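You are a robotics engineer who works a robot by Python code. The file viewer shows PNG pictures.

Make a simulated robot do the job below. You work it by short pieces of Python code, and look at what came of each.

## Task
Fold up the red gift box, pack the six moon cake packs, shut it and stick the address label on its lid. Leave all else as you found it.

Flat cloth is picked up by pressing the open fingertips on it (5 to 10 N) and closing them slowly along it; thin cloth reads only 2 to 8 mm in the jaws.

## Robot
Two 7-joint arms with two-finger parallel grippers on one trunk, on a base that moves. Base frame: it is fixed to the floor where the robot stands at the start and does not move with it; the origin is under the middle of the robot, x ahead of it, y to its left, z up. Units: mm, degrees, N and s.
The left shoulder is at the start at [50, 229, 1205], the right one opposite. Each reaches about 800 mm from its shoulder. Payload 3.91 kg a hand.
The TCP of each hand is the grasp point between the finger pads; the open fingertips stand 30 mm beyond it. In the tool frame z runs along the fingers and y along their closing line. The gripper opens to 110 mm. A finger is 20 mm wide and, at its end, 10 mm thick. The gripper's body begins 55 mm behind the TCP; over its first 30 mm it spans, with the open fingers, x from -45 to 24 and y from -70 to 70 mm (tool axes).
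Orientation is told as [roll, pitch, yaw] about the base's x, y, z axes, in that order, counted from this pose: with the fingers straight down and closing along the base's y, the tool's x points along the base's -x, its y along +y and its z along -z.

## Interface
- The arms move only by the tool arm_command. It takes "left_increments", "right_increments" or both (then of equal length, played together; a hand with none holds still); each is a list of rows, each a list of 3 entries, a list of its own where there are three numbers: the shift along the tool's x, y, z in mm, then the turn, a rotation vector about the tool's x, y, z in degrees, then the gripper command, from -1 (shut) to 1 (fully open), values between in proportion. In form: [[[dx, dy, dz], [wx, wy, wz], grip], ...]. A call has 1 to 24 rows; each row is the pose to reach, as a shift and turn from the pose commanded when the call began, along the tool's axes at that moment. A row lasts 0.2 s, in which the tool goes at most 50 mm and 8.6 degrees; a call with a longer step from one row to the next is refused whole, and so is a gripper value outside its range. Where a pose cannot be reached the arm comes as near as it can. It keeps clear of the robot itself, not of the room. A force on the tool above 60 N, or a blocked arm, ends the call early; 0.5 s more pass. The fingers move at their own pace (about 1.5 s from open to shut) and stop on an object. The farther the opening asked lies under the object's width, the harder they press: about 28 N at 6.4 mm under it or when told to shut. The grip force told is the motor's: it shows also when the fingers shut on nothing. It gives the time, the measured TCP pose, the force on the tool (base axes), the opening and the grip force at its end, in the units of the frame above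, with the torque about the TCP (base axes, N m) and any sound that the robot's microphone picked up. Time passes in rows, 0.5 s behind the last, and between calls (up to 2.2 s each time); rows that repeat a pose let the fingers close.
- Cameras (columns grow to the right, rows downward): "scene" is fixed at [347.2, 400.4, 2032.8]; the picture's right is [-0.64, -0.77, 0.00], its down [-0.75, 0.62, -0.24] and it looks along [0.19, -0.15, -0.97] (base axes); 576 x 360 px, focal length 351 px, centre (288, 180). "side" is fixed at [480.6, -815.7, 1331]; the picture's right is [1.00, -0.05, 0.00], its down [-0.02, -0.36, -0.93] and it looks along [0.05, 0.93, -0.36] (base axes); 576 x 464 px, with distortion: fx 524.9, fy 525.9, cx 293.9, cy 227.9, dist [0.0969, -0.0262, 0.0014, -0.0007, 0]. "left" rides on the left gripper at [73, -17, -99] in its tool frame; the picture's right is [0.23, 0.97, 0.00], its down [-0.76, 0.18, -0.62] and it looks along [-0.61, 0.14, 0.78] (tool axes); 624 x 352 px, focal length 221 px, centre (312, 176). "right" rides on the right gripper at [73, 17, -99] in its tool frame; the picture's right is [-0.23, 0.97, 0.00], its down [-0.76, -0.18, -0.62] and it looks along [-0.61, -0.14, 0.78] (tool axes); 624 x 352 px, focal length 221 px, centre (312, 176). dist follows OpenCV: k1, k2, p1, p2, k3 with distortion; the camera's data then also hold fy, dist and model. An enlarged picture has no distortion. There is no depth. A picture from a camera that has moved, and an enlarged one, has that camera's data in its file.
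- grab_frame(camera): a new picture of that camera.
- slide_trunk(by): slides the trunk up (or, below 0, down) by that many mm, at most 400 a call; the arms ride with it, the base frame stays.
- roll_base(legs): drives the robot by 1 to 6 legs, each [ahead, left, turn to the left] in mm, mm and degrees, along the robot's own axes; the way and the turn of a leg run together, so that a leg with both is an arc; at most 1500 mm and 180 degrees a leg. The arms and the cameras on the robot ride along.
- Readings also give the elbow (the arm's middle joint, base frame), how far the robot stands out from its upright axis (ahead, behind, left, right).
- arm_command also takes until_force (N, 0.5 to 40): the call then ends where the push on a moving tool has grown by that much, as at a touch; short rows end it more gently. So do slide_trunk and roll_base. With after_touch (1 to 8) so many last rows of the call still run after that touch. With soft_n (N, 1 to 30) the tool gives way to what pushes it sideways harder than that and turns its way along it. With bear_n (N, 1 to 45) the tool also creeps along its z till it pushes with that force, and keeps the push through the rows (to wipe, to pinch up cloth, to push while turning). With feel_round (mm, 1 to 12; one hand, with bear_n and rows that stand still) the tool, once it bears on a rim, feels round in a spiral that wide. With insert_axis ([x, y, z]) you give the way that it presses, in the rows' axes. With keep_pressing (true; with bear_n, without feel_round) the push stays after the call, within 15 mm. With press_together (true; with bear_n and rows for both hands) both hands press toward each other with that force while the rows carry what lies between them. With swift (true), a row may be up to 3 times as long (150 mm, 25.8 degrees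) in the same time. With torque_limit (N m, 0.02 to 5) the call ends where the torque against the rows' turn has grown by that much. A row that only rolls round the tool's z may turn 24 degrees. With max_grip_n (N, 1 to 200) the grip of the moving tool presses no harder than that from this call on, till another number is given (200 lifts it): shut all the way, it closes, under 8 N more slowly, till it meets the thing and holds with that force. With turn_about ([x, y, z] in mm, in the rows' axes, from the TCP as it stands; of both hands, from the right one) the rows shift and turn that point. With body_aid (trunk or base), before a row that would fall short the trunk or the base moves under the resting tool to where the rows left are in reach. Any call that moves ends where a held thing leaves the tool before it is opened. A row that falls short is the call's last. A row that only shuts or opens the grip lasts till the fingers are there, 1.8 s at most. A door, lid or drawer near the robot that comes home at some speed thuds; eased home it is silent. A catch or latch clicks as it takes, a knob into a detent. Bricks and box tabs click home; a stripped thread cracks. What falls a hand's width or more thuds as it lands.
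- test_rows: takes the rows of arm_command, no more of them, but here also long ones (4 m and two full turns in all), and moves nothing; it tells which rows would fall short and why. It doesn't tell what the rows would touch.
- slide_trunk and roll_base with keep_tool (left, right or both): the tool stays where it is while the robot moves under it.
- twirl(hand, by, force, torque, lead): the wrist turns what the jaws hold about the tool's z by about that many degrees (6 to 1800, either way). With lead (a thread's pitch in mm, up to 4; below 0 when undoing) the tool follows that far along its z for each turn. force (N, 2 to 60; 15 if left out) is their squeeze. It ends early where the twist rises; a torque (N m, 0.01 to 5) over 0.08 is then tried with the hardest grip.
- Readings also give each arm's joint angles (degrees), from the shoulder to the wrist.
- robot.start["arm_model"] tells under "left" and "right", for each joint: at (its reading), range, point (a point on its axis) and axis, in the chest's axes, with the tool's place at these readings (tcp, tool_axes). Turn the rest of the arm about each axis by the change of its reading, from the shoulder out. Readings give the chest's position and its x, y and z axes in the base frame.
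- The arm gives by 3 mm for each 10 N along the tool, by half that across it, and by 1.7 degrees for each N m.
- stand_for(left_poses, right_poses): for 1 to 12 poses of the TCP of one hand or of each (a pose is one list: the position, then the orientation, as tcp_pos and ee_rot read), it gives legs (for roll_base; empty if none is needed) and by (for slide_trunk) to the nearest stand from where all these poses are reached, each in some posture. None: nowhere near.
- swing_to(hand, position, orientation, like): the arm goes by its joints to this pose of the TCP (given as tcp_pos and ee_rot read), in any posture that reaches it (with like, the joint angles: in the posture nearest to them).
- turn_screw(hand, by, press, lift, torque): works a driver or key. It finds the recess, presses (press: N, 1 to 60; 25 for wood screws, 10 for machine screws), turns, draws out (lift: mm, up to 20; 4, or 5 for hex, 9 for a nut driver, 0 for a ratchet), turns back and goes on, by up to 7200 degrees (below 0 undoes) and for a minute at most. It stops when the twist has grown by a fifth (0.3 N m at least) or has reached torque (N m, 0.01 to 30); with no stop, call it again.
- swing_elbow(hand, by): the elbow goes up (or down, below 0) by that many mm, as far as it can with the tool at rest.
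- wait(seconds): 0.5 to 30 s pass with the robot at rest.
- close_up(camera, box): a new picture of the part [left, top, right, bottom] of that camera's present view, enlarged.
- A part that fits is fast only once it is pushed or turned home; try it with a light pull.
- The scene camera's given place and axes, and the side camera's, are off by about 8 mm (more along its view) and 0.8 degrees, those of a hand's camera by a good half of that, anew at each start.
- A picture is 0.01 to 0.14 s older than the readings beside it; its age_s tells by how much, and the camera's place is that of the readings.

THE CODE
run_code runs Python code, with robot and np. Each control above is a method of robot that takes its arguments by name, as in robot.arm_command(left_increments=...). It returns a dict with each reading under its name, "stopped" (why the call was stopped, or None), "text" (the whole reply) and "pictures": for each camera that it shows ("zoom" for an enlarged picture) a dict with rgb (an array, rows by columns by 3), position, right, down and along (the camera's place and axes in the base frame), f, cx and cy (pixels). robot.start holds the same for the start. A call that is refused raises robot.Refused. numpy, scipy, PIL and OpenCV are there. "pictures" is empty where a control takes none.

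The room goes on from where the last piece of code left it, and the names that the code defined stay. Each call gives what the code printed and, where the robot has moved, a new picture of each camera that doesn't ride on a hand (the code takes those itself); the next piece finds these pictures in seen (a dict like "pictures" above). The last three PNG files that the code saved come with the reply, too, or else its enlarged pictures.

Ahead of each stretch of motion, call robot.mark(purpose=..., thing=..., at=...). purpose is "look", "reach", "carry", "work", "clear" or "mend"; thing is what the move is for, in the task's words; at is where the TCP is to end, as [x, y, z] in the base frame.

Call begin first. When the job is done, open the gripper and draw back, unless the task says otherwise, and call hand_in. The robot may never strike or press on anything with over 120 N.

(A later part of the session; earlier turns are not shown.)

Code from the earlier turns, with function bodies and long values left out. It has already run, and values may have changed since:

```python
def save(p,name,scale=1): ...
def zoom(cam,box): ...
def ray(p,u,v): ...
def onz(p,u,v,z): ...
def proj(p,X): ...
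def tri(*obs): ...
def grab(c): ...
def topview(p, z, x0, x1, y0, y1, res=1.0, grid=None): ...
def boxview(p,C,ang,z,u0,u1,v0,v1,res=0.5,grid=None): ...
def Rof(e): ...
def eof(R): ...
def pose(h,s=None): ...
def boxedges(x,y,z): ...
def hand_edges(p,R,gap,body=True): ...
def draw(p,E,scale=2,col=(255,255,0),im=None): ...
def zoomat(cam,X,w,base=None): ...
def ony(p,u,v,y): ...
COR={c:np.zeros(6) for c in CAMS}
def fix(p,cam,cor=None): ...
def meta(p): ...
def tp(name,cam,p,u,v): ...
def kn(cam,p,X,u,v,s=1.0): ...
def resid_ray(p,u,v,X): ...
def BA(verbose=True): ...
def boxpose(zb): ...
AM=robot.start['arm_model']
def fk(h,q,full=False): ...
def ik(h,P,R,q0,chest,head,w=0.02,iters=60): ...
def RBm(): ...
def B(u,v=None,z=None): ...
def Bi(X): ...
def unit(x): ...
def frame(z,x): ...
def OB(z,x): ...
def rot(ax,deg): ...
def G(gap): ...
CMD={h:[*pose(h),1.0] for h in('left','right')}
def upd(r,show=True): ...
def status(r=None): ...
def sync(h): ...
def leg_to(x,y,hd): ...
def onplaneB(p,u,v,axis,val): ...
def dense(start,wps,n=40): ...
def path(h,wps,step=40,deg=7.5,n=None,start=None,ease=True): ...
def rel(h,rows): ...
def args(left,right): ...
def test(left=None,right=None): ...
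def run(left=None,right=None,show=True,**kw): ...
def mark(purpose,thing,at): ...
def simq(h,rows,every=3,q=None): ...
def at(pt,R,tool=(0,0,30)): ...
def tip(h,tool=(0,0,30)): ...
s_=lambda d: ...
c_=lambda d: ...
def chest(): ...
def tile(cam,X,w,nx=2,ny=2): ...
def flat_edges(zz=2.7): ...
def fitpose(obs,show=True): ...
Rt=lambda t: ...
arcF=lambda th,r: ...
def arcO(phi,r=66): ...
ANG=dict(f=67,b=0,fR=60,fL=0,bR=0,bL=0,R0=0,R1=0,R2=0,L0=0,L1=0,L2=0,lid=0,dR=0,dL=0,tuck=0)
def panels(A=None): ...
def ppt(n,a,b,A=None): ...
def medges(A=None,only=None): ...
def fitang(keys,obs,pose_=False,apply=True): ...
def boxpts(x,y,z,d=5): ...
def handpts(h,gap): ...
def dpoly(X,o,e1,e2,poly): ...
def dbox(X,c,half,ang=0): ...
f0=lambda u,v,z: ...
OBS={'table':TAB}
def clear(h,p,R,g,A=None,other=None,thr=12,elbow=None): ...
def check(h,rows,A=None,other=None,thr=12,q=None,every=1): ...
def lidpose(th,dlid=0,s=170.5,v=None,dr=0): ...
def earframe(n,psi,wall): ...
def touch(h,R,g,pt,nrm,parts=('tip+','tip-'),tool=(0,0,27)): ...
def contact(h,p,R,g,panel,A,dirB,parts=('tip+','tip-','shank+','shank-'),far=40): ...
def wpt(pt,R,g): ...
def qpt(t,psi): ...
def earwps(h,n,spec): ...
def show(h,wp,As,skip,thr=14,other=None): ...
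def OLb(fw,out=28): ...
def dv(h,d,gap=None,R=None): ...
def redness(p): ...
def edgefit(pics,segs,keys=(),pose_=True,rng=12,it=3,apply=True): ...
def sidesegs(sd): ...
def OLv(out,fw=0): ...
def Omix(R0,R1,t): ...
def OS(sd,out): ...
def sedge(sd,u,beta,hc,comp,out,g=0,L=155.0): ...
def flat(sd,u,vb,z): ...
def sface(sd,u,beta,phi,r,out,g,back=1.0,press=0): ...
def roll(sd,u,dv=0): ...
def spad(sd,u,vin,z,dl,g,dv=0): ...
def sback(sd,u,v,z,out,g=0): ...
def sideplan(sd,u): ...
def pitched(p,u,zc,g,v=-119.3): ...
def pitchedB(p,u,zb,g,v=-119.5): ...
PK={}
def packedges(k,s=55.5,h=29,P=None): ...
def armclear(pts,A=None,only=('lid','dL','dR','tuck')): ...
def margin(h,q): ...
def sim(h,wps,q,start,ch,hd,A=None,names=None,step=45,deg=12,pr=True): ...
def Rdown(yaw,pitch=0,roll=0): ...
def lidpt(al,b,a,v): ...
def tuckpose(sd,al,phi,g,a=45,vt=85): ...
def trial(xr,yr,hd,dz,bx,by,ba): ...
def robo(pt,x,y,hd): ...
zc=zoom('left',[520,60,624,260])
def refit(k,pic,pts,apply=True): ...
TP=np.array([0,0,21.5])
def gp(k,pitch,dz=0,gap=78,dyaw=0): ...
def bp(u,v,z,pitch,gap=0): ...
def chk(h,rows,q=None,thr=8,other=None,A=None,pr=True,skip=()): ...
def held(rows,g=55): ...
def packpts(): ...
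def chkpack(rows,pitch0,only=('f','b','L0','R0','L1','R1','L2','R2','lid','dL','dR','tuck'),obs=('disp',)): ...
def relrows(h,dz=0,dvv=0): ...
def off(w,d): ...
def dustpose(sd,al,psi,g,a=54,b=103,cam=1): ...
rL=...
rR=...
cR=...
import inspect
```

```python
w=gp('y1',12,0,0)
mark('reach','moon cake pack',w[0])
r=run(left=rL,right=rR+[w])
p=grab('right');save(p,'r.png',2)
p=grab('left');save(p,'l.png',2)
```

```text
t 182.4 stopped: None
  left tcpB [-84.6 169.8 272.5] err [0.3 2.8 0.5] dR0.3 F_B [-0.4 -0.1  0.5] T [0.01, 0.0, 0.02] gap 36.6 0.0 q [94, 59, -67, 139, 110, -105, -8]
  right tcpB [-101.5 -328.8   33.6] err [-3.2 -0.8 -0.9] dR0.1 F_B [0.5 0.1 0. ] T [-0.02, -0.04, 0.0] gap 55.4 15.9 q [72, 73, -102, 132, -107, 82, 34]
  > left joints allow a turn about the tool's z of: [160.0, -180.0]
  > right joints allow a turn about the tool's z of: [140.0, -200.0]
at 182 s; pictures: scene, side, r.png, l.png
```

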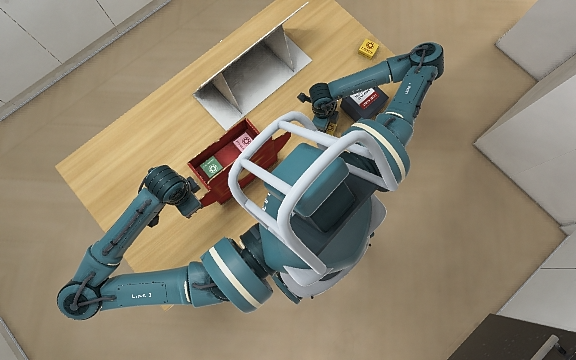

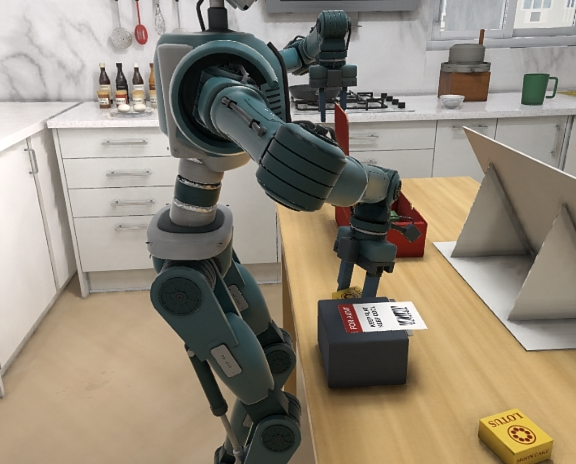

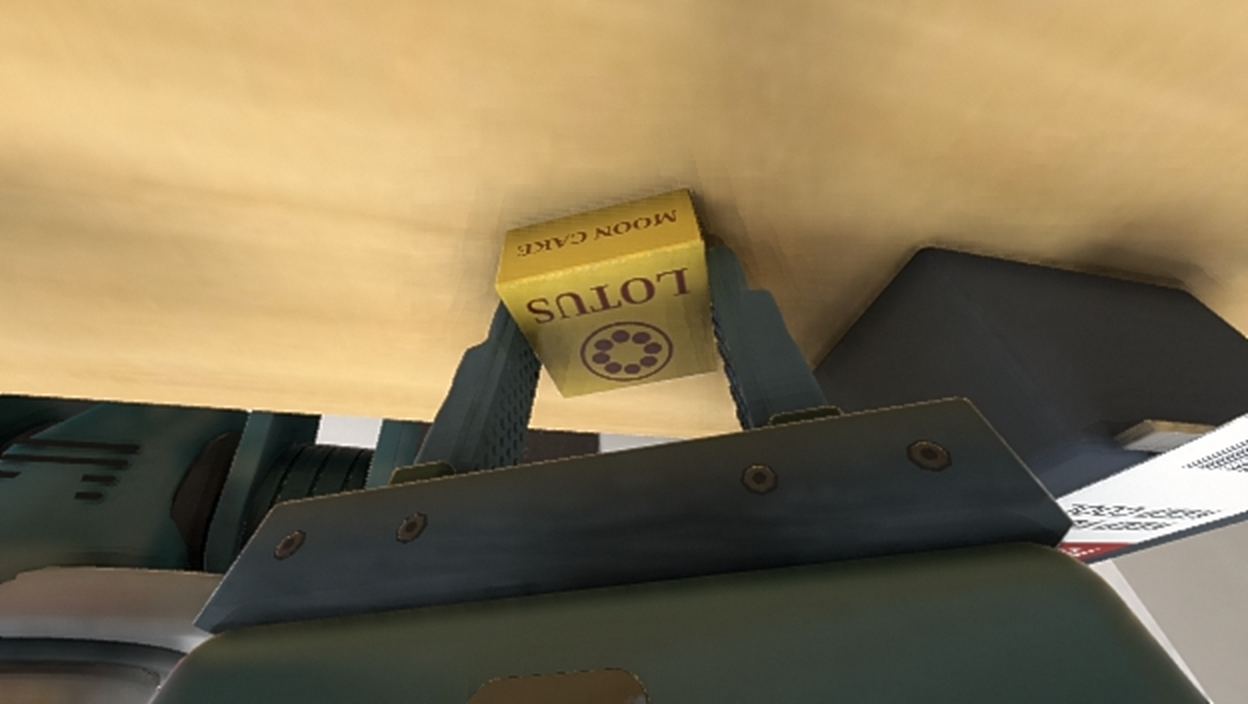

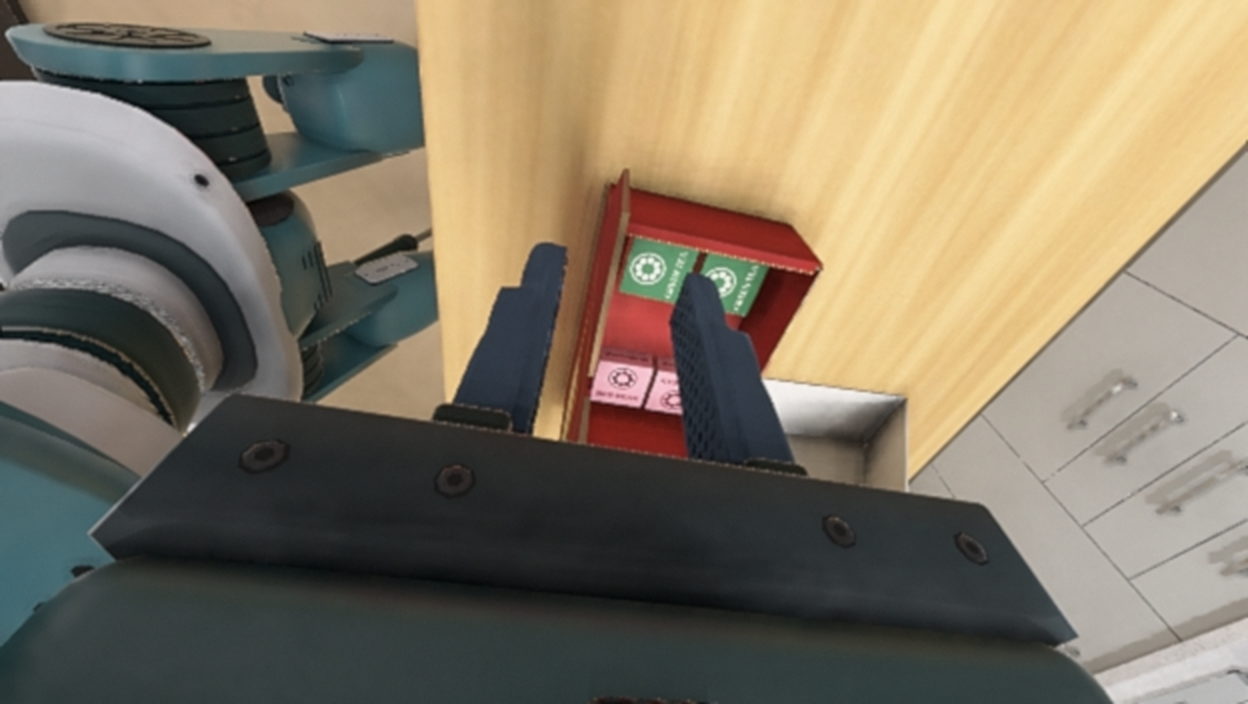

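```python
z=zoomat('left',B([0,0,25]),150)
def pe(u,v,z=25.8,a=27.75): 
    c=[B([u+s*a,v+t*a,z]) for s,t in((1,1),(1,-1),(-1,-1),(-1,1))];return [(c[i],c[(i+1)%4]) for i in range(4)]
E=pe(38,67)+pe(34,-71)+pe(-25,68.4)+pe(-27.6,-68.4)+medges(None,{}) if False else pe(38,67)+pe(34,-71)+pe(-25,68.4)+pe(-27.6,-68.4)
print(ANG,COR)
zz=fix(z,'left') if 'left' in COR else z
save(draw(zz,E,2),'z.png')
```

```text
{'f': 88, 'b': 88, 'fR': 90, 'fL': 90, 'bR': 90, 'bL': 90, 'R0': 90, 'R1': 90, 'R2': 90, 'L0': 90, 'L1': 90, 'L2': 90, 'lid': 0, 'dR': 0, 'dL': 0, 'tuck': 0} {'scene': array([-3.6,  3.2, 10.2,  0.1, -0.1,  0.7]), 'side': array([ 2. ,  7.5,  3.3,  0. , -0.2,  0.6]), 'left': array([ 0.2,  1.1,  4.9, -0. , -0. ,  0. ]), 'right': array([ 1.3, -3.1, -0.2, -0. , -0.1,  0.2])}
at 182 s; pictures: z.png
```

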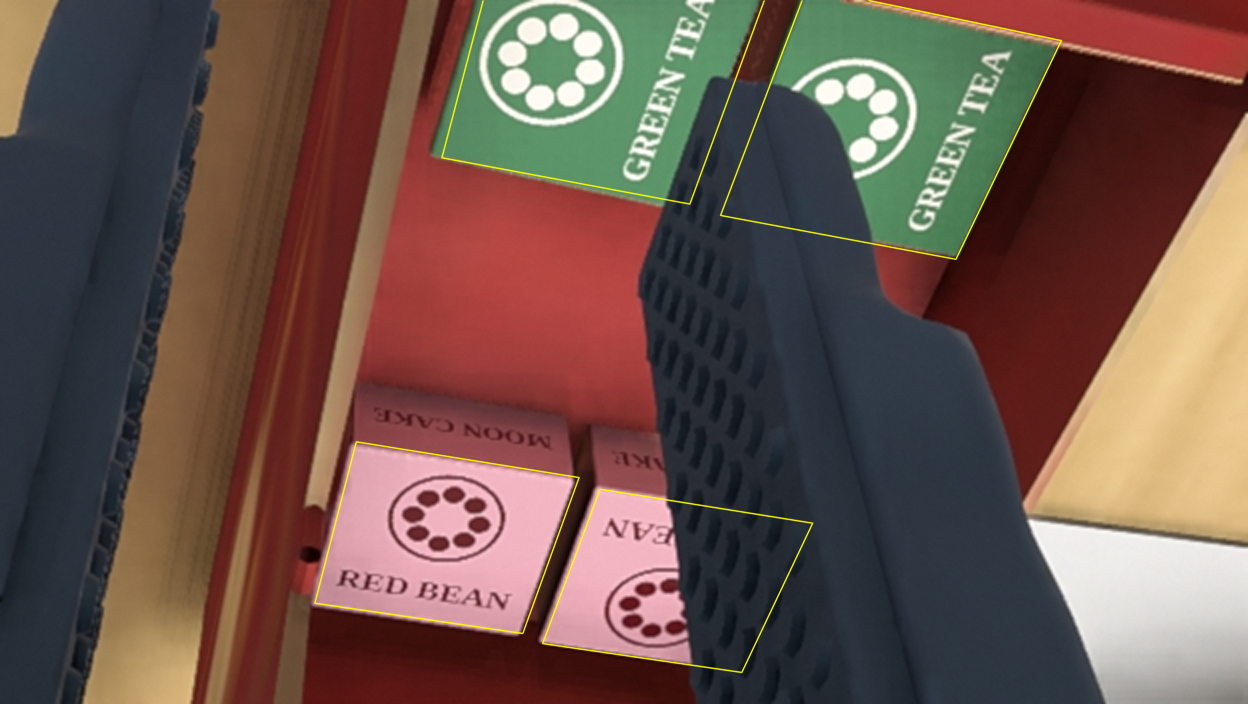

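```python
mark('carry','moon cake pack',cR[-1][0])
r=run(right=cR)
p=grab('right');save(p,'r.png',2)
print(PK)
```

```text
t 185.6 stopped: None
  left tcpB [-84.6 169.6 272.7] err [0.3 2.6 0.7] dR0.3 F_B [-0.4 -0.3  0. ] T [-0.0, 0.02, -0.03] gap 36.6 0.0 q [94, 59, -67, 139, 110, -105, -8]
  right tcpB [-22.1   0.4  36.9] err [-1.6  0.4 -0.1] dR0.2 F_B [ 0.9 -0.8 -0.4] T [-0.01, 0.01, -0.03] gap 55.5 16.0 q [75, 9, -98, 94, -93, 82, 85]
  > right joints allow a turn about the tool's z of: [100.0, -250.0]
{'g1': array([957.7, 613.3,  -5.6]), 'g2': array([1004.6,  409.9,   12.3]), 'p1': array([640.9,  84.8, -21.6]), 'y1': array([630.9,  -4.9,  27.4]), 'p2': array([ 774.7, -234. ,    7. ]), 'y2': array([ 765.8, -330.9,   18.9])}
at 186 s; pictures: scene, side, r.png
```

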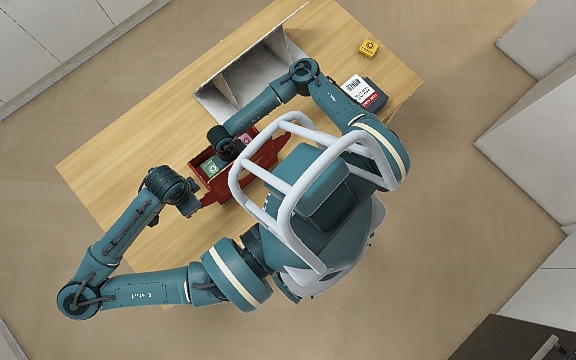

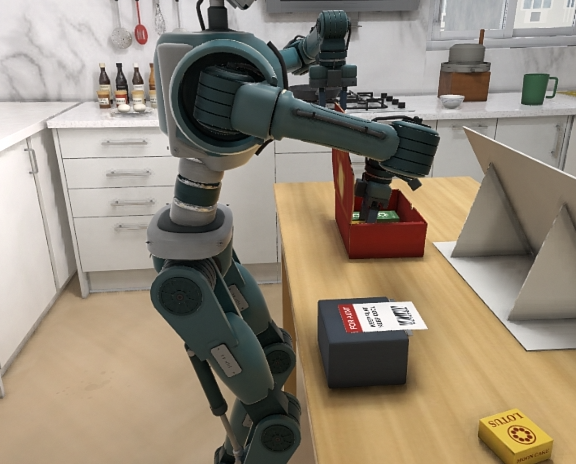

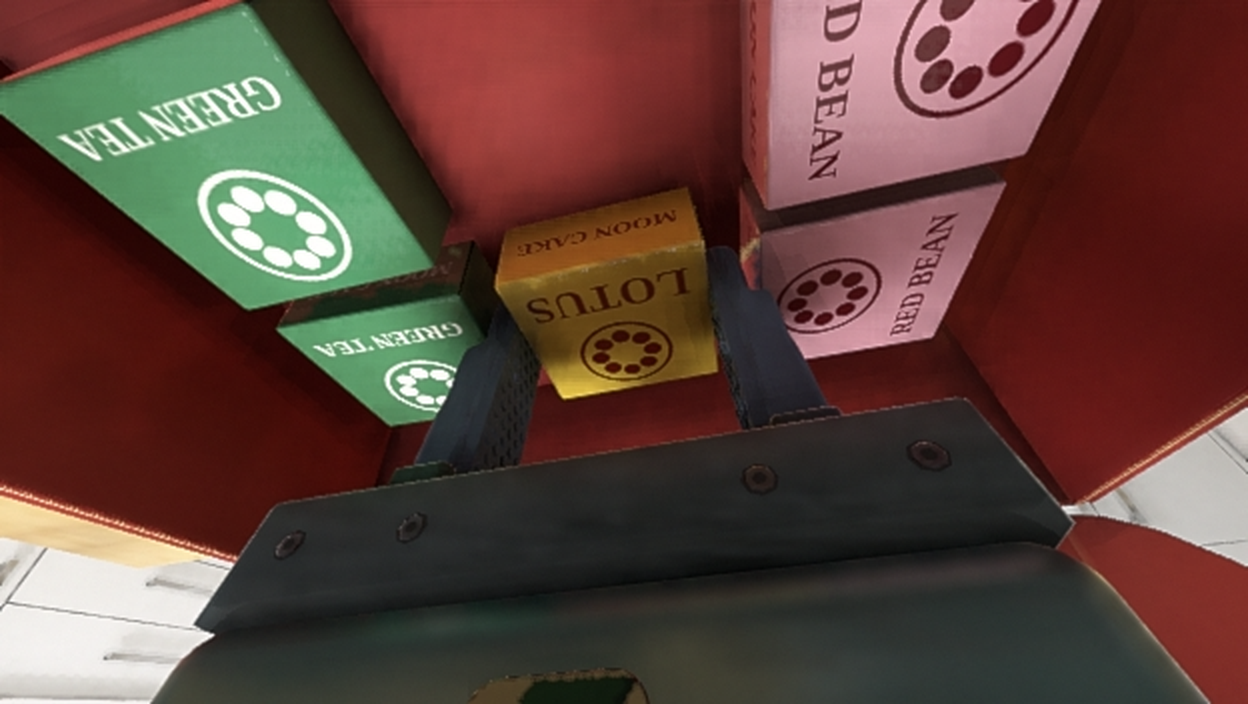

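```python
print(OBS)
w0=dv('right',[0,0,-1],60.5)
pit=3
wg=gp('y2',pit,0,76)
W=[off(w0,[2,0,35]),[B([-8,0,120]),Rdown(0,9),G(62)],[B([0,-60,142]),Rdown(2,7),G(66)],[np.array([752,0,992.]),Rdown(9,5),G(72)],[np.array([768,-250,985.]),Rdown(16,3),G(76)],gp('y2',pit,70,76),gp('y2',pit,25,76),wg]
rR=[w0]+path('right',W,step=44,start=w0)
q=chk('right',rR,other=CMD['left']);test(right=rR)
for r in rR: print(np.round(r[0],1),round(r[2],2))
wc=gp('y2',pit,0,0)
wb=bp(36,-1.5,15.5,pit)
W=[gp('y2',pit,40,0),[np.array([768,-270,975.]),Rdown(16,3),-1],[np.array([765,-100,992.]),Rdown(10,3),-1],[B([34,-130,140]),Rdown(2,3),-1],[B([37,-15,132]),wb[1],-1],off(wb,[0,0,62]),off(wb,[0,0,25]),wb]
cR=path('right',W,step=44,start=wc)
chk('right',held(cR),q,other=CMD['left']);chkpack(cR,pit)
for r in cR: print(np.round(r[0],1),round(r[2],2))
```

```text
{'table': (array([837.8, 199.7, 810. ]), array([319.1, 598.3,  40. ]), np.float64(1.557674505663087)), 'g1': (array([708.9, 392.9, 865. ]), array([27.8, 27.8, 12.2]), 0), 'g2': (array([771.9, 391.8, 865. ]), array([27.8, 27.8, 12.2]), 0), 'p1': (array([706.1, 256.5, 865. ]), array([27.8, 27.8, 12.2]), 0), 'y1': (array([630.9,  -4.9, 862.2]), array([27.8, 27.8, 12.2]), np.float64(27.379032886929338)), 'p2': (array([767.7, 253.8, 865. ]), array([27.8, 27.8, 12.2]), 0), 'y2': (array([ 765.8, -330.9,  862.2]), array([27.8, 27.8, 12.2]), np.float64(18.853068667297393)), 'disp': (array([ 618., -170.,  890.]), array([88., 66., 42.]), 2), 'stand': (array([ 990.,   55., 1000.]), array([ 62., 218., 150.]), 2), 'standbase': (array([955.,  55., 853.]), array([100., 218.,   4.]), 2), 'fin1': (array([910., 215., 900.]), array([30.,  8., 50.]), 2), 'fin2': (array([ 910., -100.,  900.]), array([30.,  8., 50.]), 2)}
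r 21 rows e0 arm (46, 'fore', 'dR', 0) lim (24, 6, 7) q [75, 76, -97, 62, -85, 72, -33] elb [-223, -561, 329] [((-0.1, 0), ('tip-', 'g1')), ((0.3, 0), ('tip+', 'p1')), ((1.8, 0), ('tip+', 'base')), ((1.8, 0), ('tip-', 'base')), ((4.5, 20), ('tip+', 'table')), ((4.5, 20), ('tip-', 'table'))]
test(21): every row is in reach
[713.3 324.9 886. ] 0.1
[716.2 324.9 928.5] 0.1
[725.8 324.9 969.9] 0.13
[731.4 289.5 989.2] 0.18
[735.4 247.3 992. ] 0.21
[738.7 204.9 992. ] 0.23
[741.7 162.4 992. ] 0.25
[744.4 119.9 992. ] 0.26
[747.1  77.4 992. ] 0.28
[749.7  34.9 992. ] 0.3
[752.5  -7.6 992. ] 0.31
[755.6 -50.1 991.7] 0.32
[758.9 -92.5 991.1] 0.33
[ 762.1 -135.   990.2] 0.35
[ 765.  -177.4  988.8] 0.36
[ 767.3 -219.9  986.9] 0.37
[ 768.  -262.3  983.7] 0.38
[ 767.4 -303.7  973.9] 0.38
[ 766.8 -330.6  946.7] 0.38
[ 766.8 -330.6  904.1] 0.38
[ 766.8 -330.6  885. ] 0.38
r 19 rows e0 arm (63, 'fore', 'dR', 18) lim (26, 6, 4) q [77, 9, -98, 88, -99, 80, 82] elb [-12, -290, 285] [((3.2, 17), ('tip-', 'g2')), ((3.7, 18), ('tip+', 'base')), ((3.7, 18), ('tip-', 'base')), ((4.2, 17), ('tip+', 'p2')), ((6.5, 18), ('tip+', 'table')), ((6.5, 18), ('tip-', 'table'))]
  pack clearance (14.1, 'f', 18)
[ 766.9 -330.1  928.4] -1.0
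[ 767.6 -301.7  960.2] -1.0
[ 768.  -261.9  976.9] -1.0
[ 767.1 -219.   984.2] -1.0
[ 766.  -175.8  988.8] -1.0
[ 765.2 -132.3  991.4] -1.0
[765.  -88.8 992. ] -1.0
[765.1 -45.3 991.9] -1.0
[765.4  -1.8 991.7] -1.0
[765.8  41.7 991.5] -1.0
[766.2  85.2 991.2] -1.0
[766.7 128.7 990.8] -1.0
[767.2 172.2 990.3] -1.0
[768.  215.7 989.6] -1.0
[769.2 259.1 987.9] -1.0
[770.6 302.4 983.9] -1.0
[770.9 323.3 950.1] -1.0
[770.9 323.3 906.5] -1.0
[770.9 323.3 887. ] -1.0
at 186 s; pictures: scene, side
```

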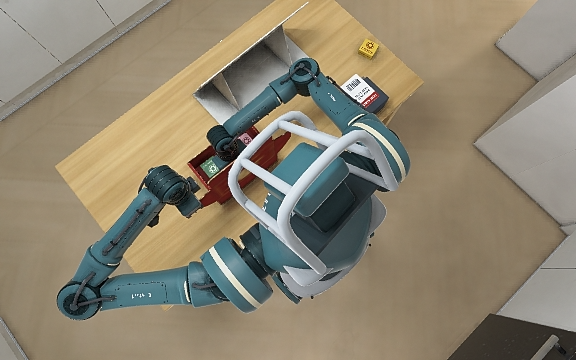

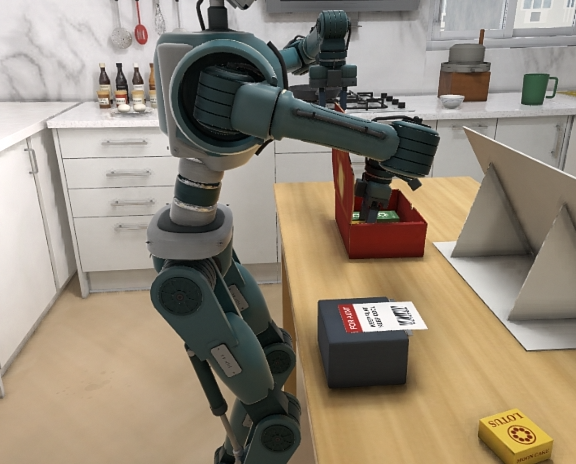

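```python
OBS['y1']=(B([-26.5,0.4,15]),np.array([27.8,27.8,12.2]),0)
mark('reach','moon cake pack',wc[0])
r=run(right=rR+[wc])
p=grab('right');save(p,'r.png',2)
```

```text
t 191.4 stopped: None
  left tcpB [-84.6 169.8 272.5] err [0.3 2.8 0.5] dR0.3 F_B [ 0.7  0.5 -0.1] T [0.03, -0.02, 0.01] gap 36.6 0.1 q [94, 59, -67, 139, 110, -105, -8]
  right tcpB [  32.5 -657.7   34.5] err [-1.6 -2.3 -0.5] dR0.3 F_B [ 0.4 -0.3  0.3] T [0.04, 0.0, 0.03] gap 55.2 16.3 q [74, 76, -97, 62, -85, 72, -34]
  > right joints allow a turn about the tool's z of: [200.0, -130.0]
at 191 s; pictures: scene, side, r.png
```

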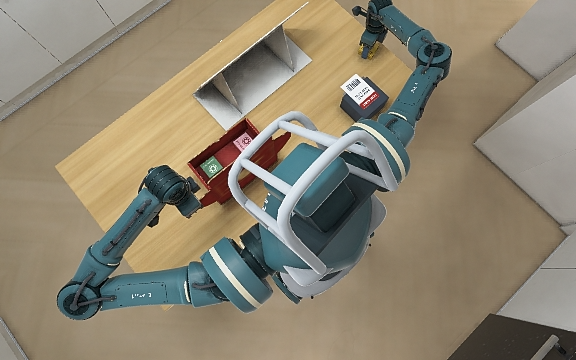

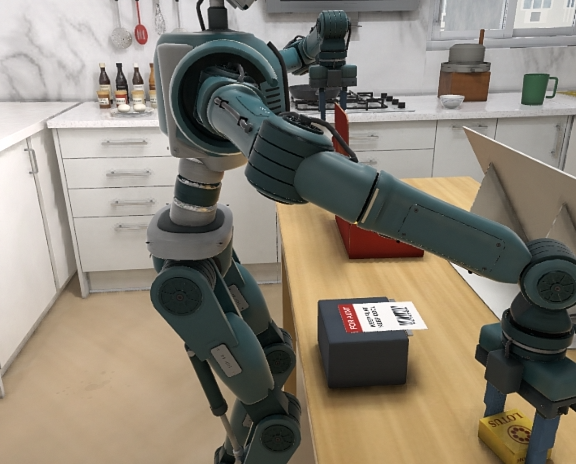

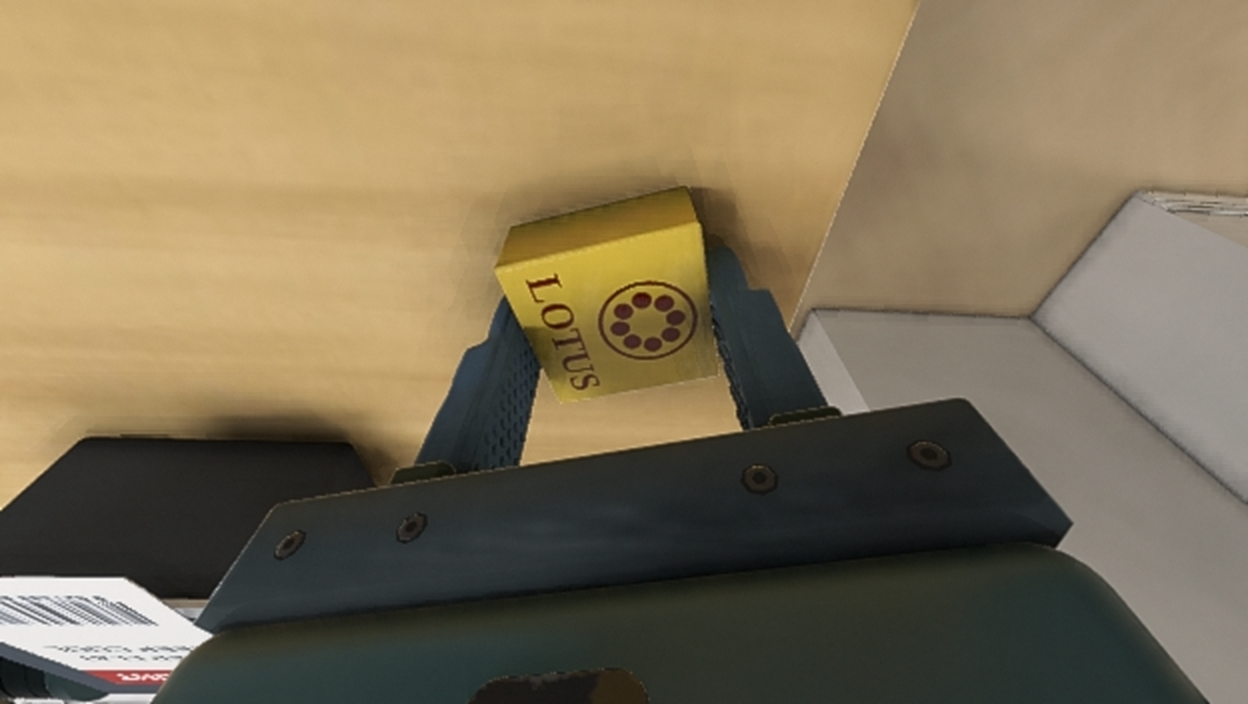

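```python
pr=fix(p,'right')
c=[onz(pr,uv,874.3) for uv in [(497/2,266/2),(700/2,222/2),(717/2,376/2),(562/2,402/2)]]
print(np.array(c),np.mean(c,0)); P_,R_=pose('right');print('in tool',R_.T@(np.mean(c,0).ravel()-[0,0,10.8]-P_),TP)
zs=tile('side',[650,-170,920],160,2,2);save(zs,'zs.png');print(zs['rgb'].shape)
zc=tile('scene',[650,-170,920],90,2,2);save(zc,'zc.png');print(zc['rgb'].shape)
zr=zoom('right',[0,205,208,322]);zr=fix(zr,'right');save(zr,'zr.png',2);print(zr['rgb'].shape)
```

```text
Traceback (most recent call last):
  File "code128", line 3, in <module>
    c=[onz(pr,uv,874.3) for uv in [(497/2,266/2),(700/2,222/2),(717/2,376/2),(562/2,402/2)]]
       ~~~^^^^^^^^^^^^^
TypeError: onz() missing 1 required positional argument: 'z'
at 191 s; pictures: none, as the robot has not moved
```

```python
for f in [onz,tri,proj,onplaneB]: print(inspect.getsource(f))
c=[onz(pr,*uv,874.3) for uv in [(497/2,266/2),(700/2,222/2),(717/2,376/2),(562/2,402/2)]]
print(np.array(c),np.mean(c,0)); P_,R_=pose('right');print('in tool',R_.T@(np.mean(c,0).ravel()-[0,0,10.8]-P_),TP)
zs=tile('side',[650,-170,920],160,2,2);save(zs,'zs.png');print(zs['rgb'].shape)
zc=tile('scene',[650,-170,920],90,2,2);save(zc,'zc.png');print(zc['rgb'].shape)
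zr=zoom('right',[0,205,208,322]);zr=fix(zr,'right');save(zr,'zr.png',2);print(zr['rgb'].shape)
```

```text
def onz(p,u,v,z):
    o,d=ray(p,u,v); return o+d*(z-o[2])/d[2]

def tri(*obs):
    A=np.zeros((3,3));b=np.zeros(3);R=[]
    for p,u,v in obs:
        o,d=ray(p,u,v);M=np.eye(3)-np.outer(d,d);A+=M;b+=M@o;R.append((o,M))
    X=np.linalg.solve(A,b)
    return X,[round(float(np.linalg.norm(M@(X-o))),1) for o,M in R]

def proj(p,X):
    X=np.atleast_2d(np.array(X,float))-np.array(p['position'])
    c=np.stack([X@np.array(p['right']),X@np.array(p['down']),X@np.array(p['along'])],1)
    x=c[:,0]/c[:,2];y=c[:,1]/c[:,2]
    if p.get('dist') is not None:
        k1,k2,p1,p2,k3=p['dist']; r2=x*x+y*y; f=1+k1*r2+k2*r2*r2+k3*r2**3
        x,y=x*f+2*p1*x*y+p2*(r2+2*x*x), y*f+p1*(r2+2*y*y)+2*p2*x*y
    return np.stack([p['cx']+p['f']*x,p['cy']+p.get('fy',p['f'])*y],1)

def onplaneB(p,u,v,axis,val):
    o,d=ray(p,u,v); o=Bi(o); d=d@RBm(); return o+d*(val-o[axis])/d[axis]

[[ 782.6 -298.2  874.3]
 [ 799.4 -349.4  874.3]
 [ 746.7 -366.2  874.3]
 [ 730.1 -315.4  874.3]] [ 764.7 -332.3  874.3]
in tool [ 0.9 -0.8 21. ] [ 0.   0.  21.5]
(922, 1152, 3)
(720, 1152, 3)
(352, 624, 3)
at 191 s; pictures: zs.png, zc.png, zr.png
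```

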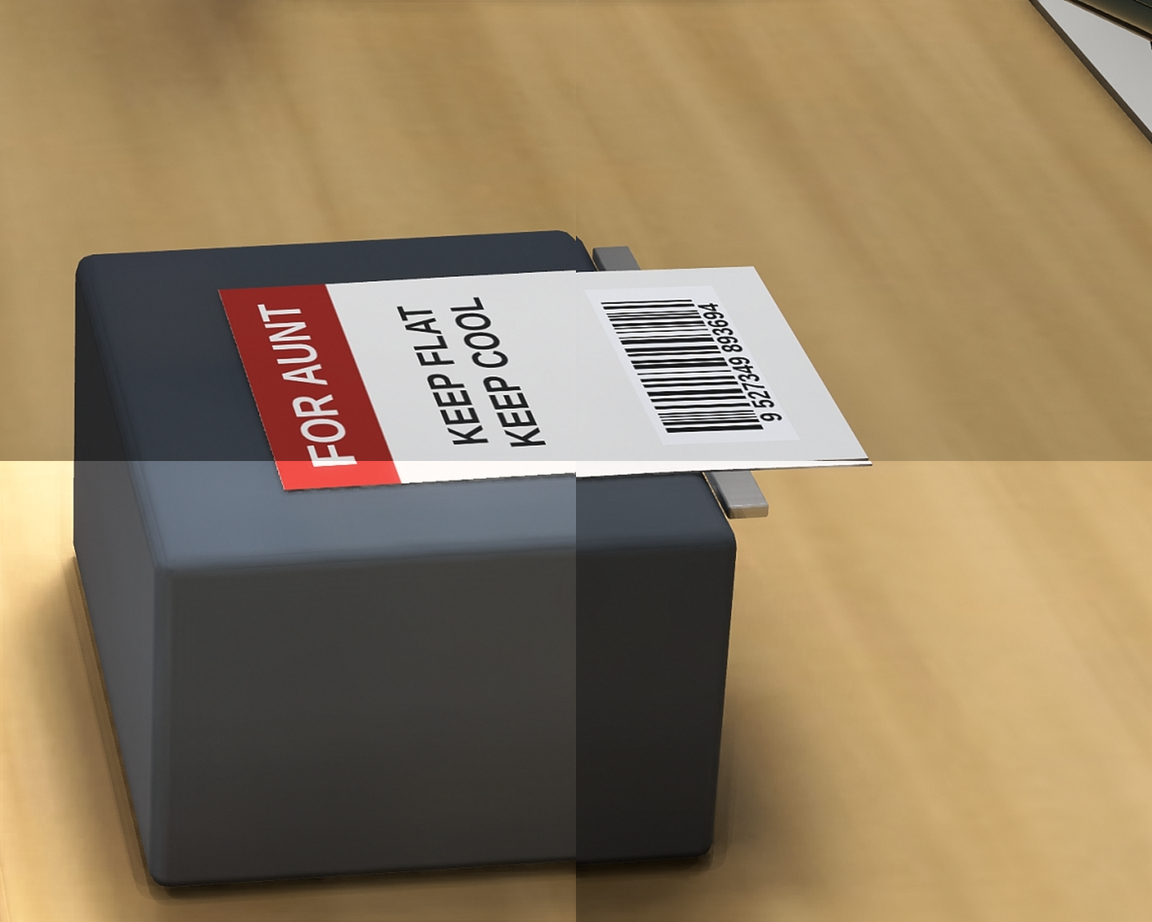

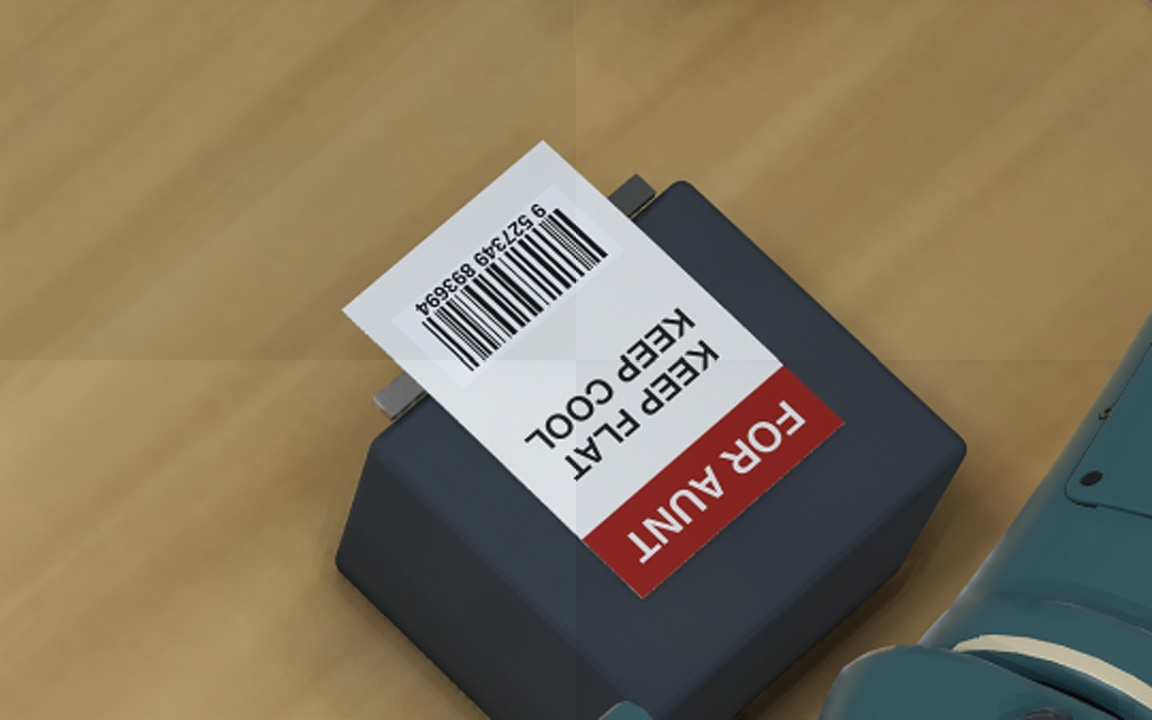

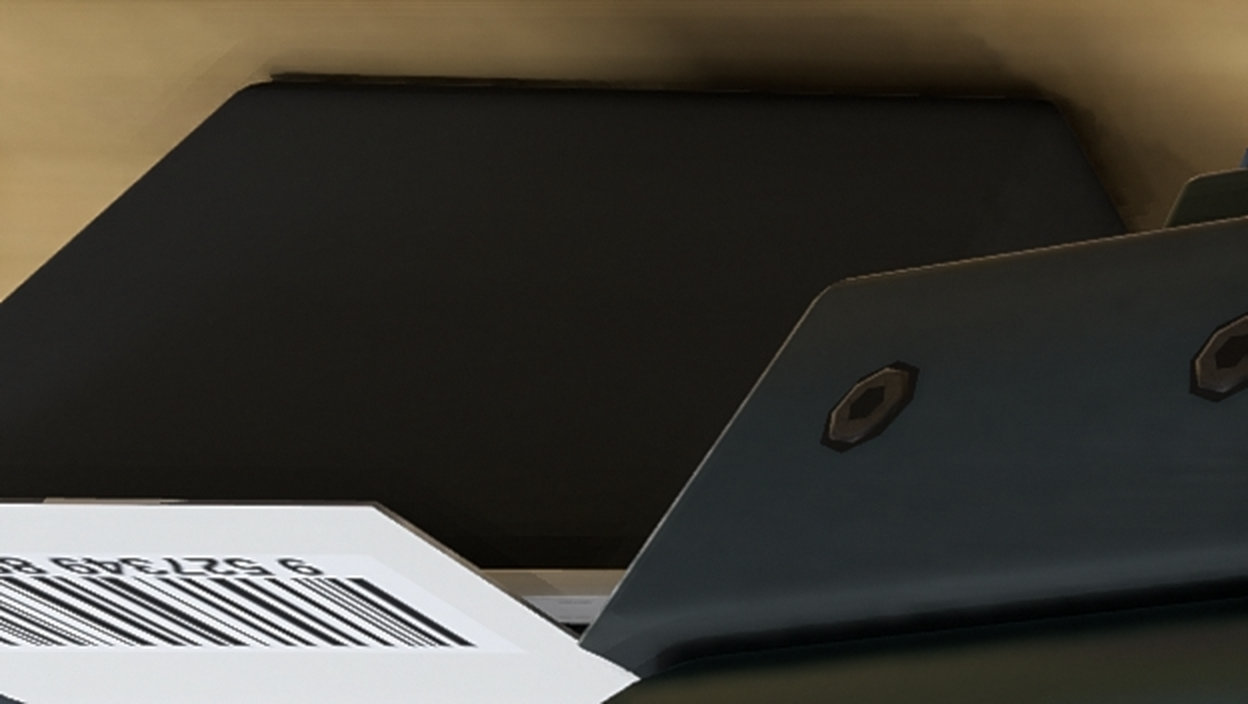

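```python
LB={}
LB['A']=tri((zs,873,462),(zc,543,140),(zr,377/2,505/2));print(LB['A'],tri((zs,873,462),(zc,543,140)))
LB['B']=tri((zs,753,266),(zc,342,310));LB['C']=tri((zs,284,490),(zc,844,423));LB['D']=tri((zs,219,290),(zc,644,598))
print(LB)
print('bar',tri((zs,767,505),(zc,637,174)),tri((zs,728,507),(zc,655,192)),tri((zs,627,247),(zc,373,398)),tri((zs,593,248),(zc,388,414)))
zs2=tile('side',[930,120,1000],240,2,2);save(zs2,'zs2.png')
zc2=tile('scene',[950,60,1000],190,2,2);save(zc2,'zc2.png')
zl=fix(zoom('left',[330,150,510,251.5]),'left');save(zl,'zl.png',2)
```

```text
(array([ 700.3, -196.7,  924.3]), [0.3, 1.4, 1.4]) (array([ 699.6, -197.6,  925.1]), [0.2, 0.2])
{'A': (array([ 700.3, -196.7,  924.3]), [0.3, 1.4, 1.4]), 'B': (array([ 696.8, -121.2,  925.6]), [0.1, 0.1]), 'C': (array([ 585. , -200.5,  926.1]), [0.1, 0.1]), 'D': (array([ 582.5, -124.8,  926.6]), [0.1, 0.1])}
bar (array([ 675.5, -210.2,  924.7]), [0.2, 0.2]) (array([ 668.2, -210.1,  924.6]), [0.0, 0.0]) (array([ 672.4, -110.2,  925.1]), [0.0, 0.0]) (array([ 665.7, -110. ,  925.2]), [0.6, 0.6])
at 191 s; pictures: zs2.png, zc2.png, zl.png
```

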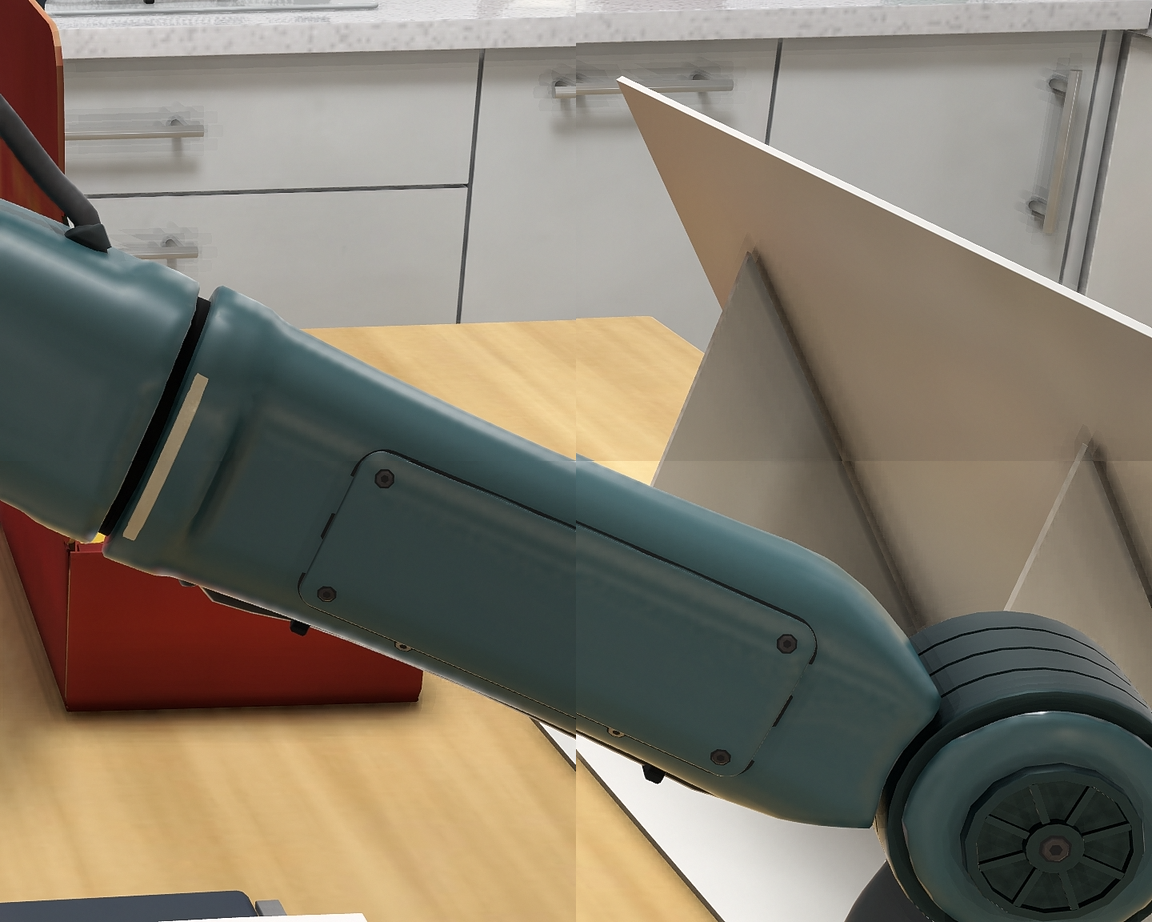

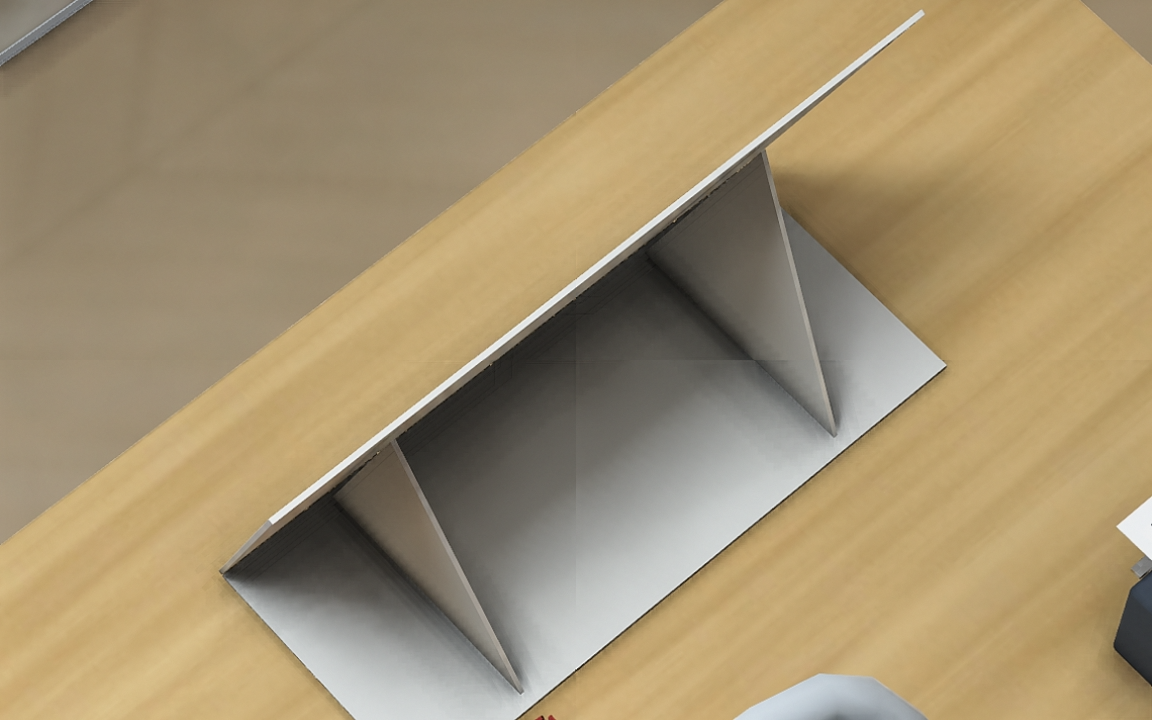

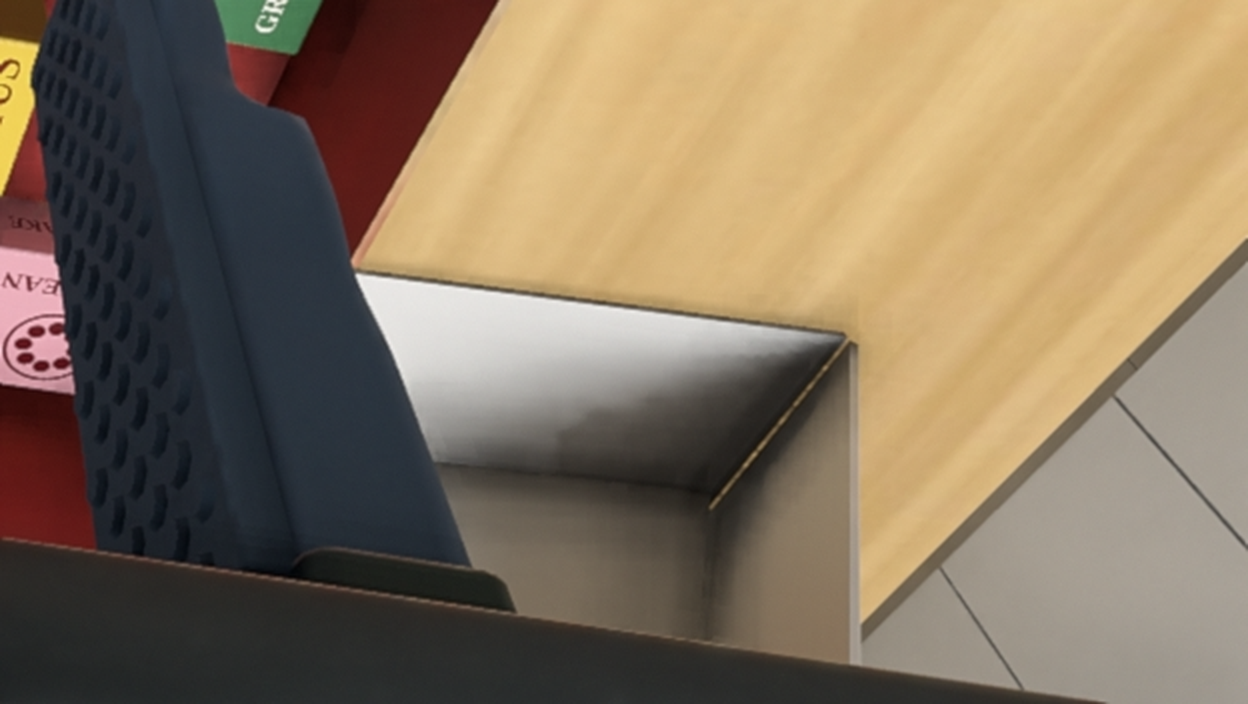

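```python
S={}
S['tl']=tri((zs2,618,79),(zc2,271,524));S['f1']=tri((zs2,750,252),(zc2,395,442));S['f2']=tri((zs2,1087,443),(zc2,763,150))
print(S)
zt=S['tl'][0][2]
print('tr',onz(zc2,924,14,zt),'feet',onz(zc2,521,692,853),onz(zc2,835,435,853),'base',onz(zc2,946,365,853),onz(zc2,221,572,853),onz(zl,848/2,335/2,853))
print(AM['right']['range'],AM['left']['range'])
```

```text
{'tl': (array([ 898.4,  271.1, 1113.7]), [1.5, 1.5]), 'f1': (array([ 929.6,  187. , 1056.1]), [2.0, 2.0]), 'f2': (array([ 937.9,  -64.8, 1057. ]), [0.9, 0.9])}
tr [ 910.5 -149.7 1113.7] feet [868.8 186.6 853. ] [877.3 -66.4 853. ] base [ 869.5 -150.2  853. ] [1047.8  275.9  853. ] [1039.2  283.3  853. ]
[[-66.0, 170.0], [-23.0, 147.0], [-147.0, 147.0], [2.0, 144.0], [-164.0, 164.0], [-115.0, 115.0], [-172.0, 172.0]] [[-66.0, 170.0], [-23.0, 147.0], [-147.0, 147.0], [2.0, 144.0], [-164.0, 164.0], [-115.0, 115.0], [-172.0, 172.0]]
at 191 s; pictures: none, as the robot has not moved
```

```python
def mkpoly(P):
    P=np.array(P,float);e1=(P[1]-P[0])/np.linalg.norm(P[1]-P[0]);n=np.cross(e1,P[2]-P[0]);n/=np.linalg.norm(n);e2=np.cross(n,e1)
    return (P[0],e1,e2,np.stack([(P-P[0])@e1,(P-P[0])@e2],1))
STP={'stand':mkpoly([[897,275,1115],[909,-150,1115],[1054,-146,853],[1042,280,853]]),
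     'fin1':mkpoly([[867,188,853],[1043,192,853],[928,189,1057]]),'fin2':mkpoly([[875,-66,853],[1050,-62,853],[936,-65,1057]])}
for k in('stand','fin1','fin2'): OBS.pop(k,None)
OBS['disp']=(np.array([613.,-161,887.5]),np.array([56.,57,37.5]),2)
_clear0=clear
def clear(h,p,R,g,A=None,other=None,thr=12,elbow=None):
    out=_clear0(h,p,R,g,A,other,thr,elbow)
    for k,v in handpts(h,(g+1)*55).items():
        X=v@R.T+p
        for n,pp in STP.items():
            d=dpoly(X,*pp).min()-1
            if d<thr+12: out.append((round(float(d),1),k,n))
    return sorted(out)
def armclear(pts,A=None,only=('lid','dL','dR','tuck')):
    P=panels(A);res=[]
    for nm,a,b,r0,r1 in(('up',pts[1],pts[3],58,58),('fore',pts[3],pts[5],52,42)):
        t=np.linspace(0,1,22);Xw=a+t[:,None]*(b-a);X=Bi(Xw);rr=r0+(r1-r0)*t
        res+=[(round(float((dpoly(X,*P[n])-rr).min())),nm,n) for n in only]
        res+=[(round(float((dpoly(Xw,*pp)-rr).min())),nm,n) for n,pp in STP.items()]
        res+=[(round(float((dbox(Xw,*OBS[n])-rr).min())),nm,n) for n in('table','disp')]
    return min(res)
OBS.pop('y2',None)
wb=bp(37,-1.8,15.5,pit)
W=[gp('y2',pit,40,0),[np.array([764,-270,968.]),Rdown(16,3),-1],[np.array([756,-100,980.]),Rdown(10,3),-1],[B([24,-150,136]),Rdown(3,3),-1],[B([37,-15,130]),wb[1],-1],off(wb,[0,0,62]),off(wb,[0,0,25]),wb]
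cR=path('right',W,step=44)
chk('right',held(cR),other=CMD['left'],thr=25);chkpack(cR,pit);test(right=cR)
for r in cR: print(np.round(r[0],1),[c for c in clear('right',r[0],r[1],0,None,None,40) if c[2] in STP][:1])
```

```text
r 19 rows e0 arm (63, 'fore', 'dR', 18) lim (26, 4, 9) q [77, 9, -98, 88, -100, 80, 81] elb [-12, -291, 283] [((3.5, 17), ('tip-', 'g2')), ((3.7, 18), ('tip+', 'base')), ((3.7, 18), ('tip-', 'base')), ((3.9, 17), ('tip+', 'p2')), ((6.5, 18), ('tip+', 'table')), ((6.5, 18), ('tip-', 'table'))]
  pack clearance (13.1, 'f', 18)
test(19): every row is in reach
[ 766.8 -330.1  928.1] []
[ 765.4 -299.5  957.1] []
[ 763.4 -258.6  969.8] []
[ 760.7 -215.7  974.3] []
[ 758.1 -172.7  977. ] [(46.6, 'cam', 'stand')]
[ 756.4 -129.6  978.9] [(42.0, 'cam', 'stand')]
[756.  -86.4 980.5] [(41.0, 'cam', 'stand')]
[756.1 -43.3 981.9] [(39.7, 'cam', 'stand')]
[756.2  -0.1 983.1] [(38.4, 'cam', 'stand')]
[756.4  43.  984.2] [(37.2, 'cam', 'stand')]
[756.7  86.2 985.1] [(36.0, 'cam', 'stand')]
[757.  129.4 985.7] [(34.8, 'cam', 'stand')]
[757.5 172.6 986. ] [(33.7, 'cam', 'stand')]
[759.7 215.7 985.6] [(30.9, 'cam', 'stand')]
[764.2 258.6 984.4] [(26.2, 'cam', 'stand')]
[769.8 301.3 981.5] [(22.0, 'cam', 'stand')]
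[771.9 323.  949.6] [(38.3, 'cam', 'stand')]
[771.9 323.  906.4] []
[771.9 323.  887. ] []
at 191 s; pictures: scene, side
```

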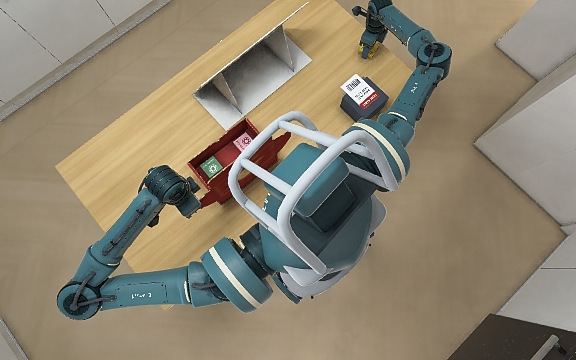

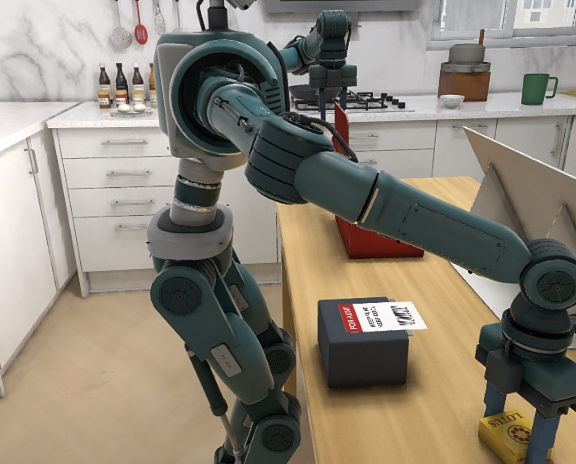

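```python
mark('carry','moon cake pack',cR[-1][0])
r=run(right=cR)
p=grab('right');save(p,'r.png',2)
p=grab('left');save(p,'l.png',2)
```

```text
t 195.7 stopped: None
  left tcpB [-84.5 169.8 272.5] err [0.4 2.8 0.5] dR0.3 F_B [ 0.1 -0.4  0.8] T [-0.02, 0.04, 0.01] gap 36.6 0.1 q [95, 59, -68, 139, 110, -105, -8]
  right tcpB [36.9 -2.2 38. ] err [-1.2 -0.4  1. ] dR0.1 F_B [ 1.6  0.8 -0.6] T [0.01, -0.02, -0.02] gap 55.1 15.9 q [78, 9, -98, 89, -99, 80, 82]
  > right joints allow a turn about the tool's z of: [90.0, -250.0]
at 196 s; pictures: scene, side, r.png, l.png
```

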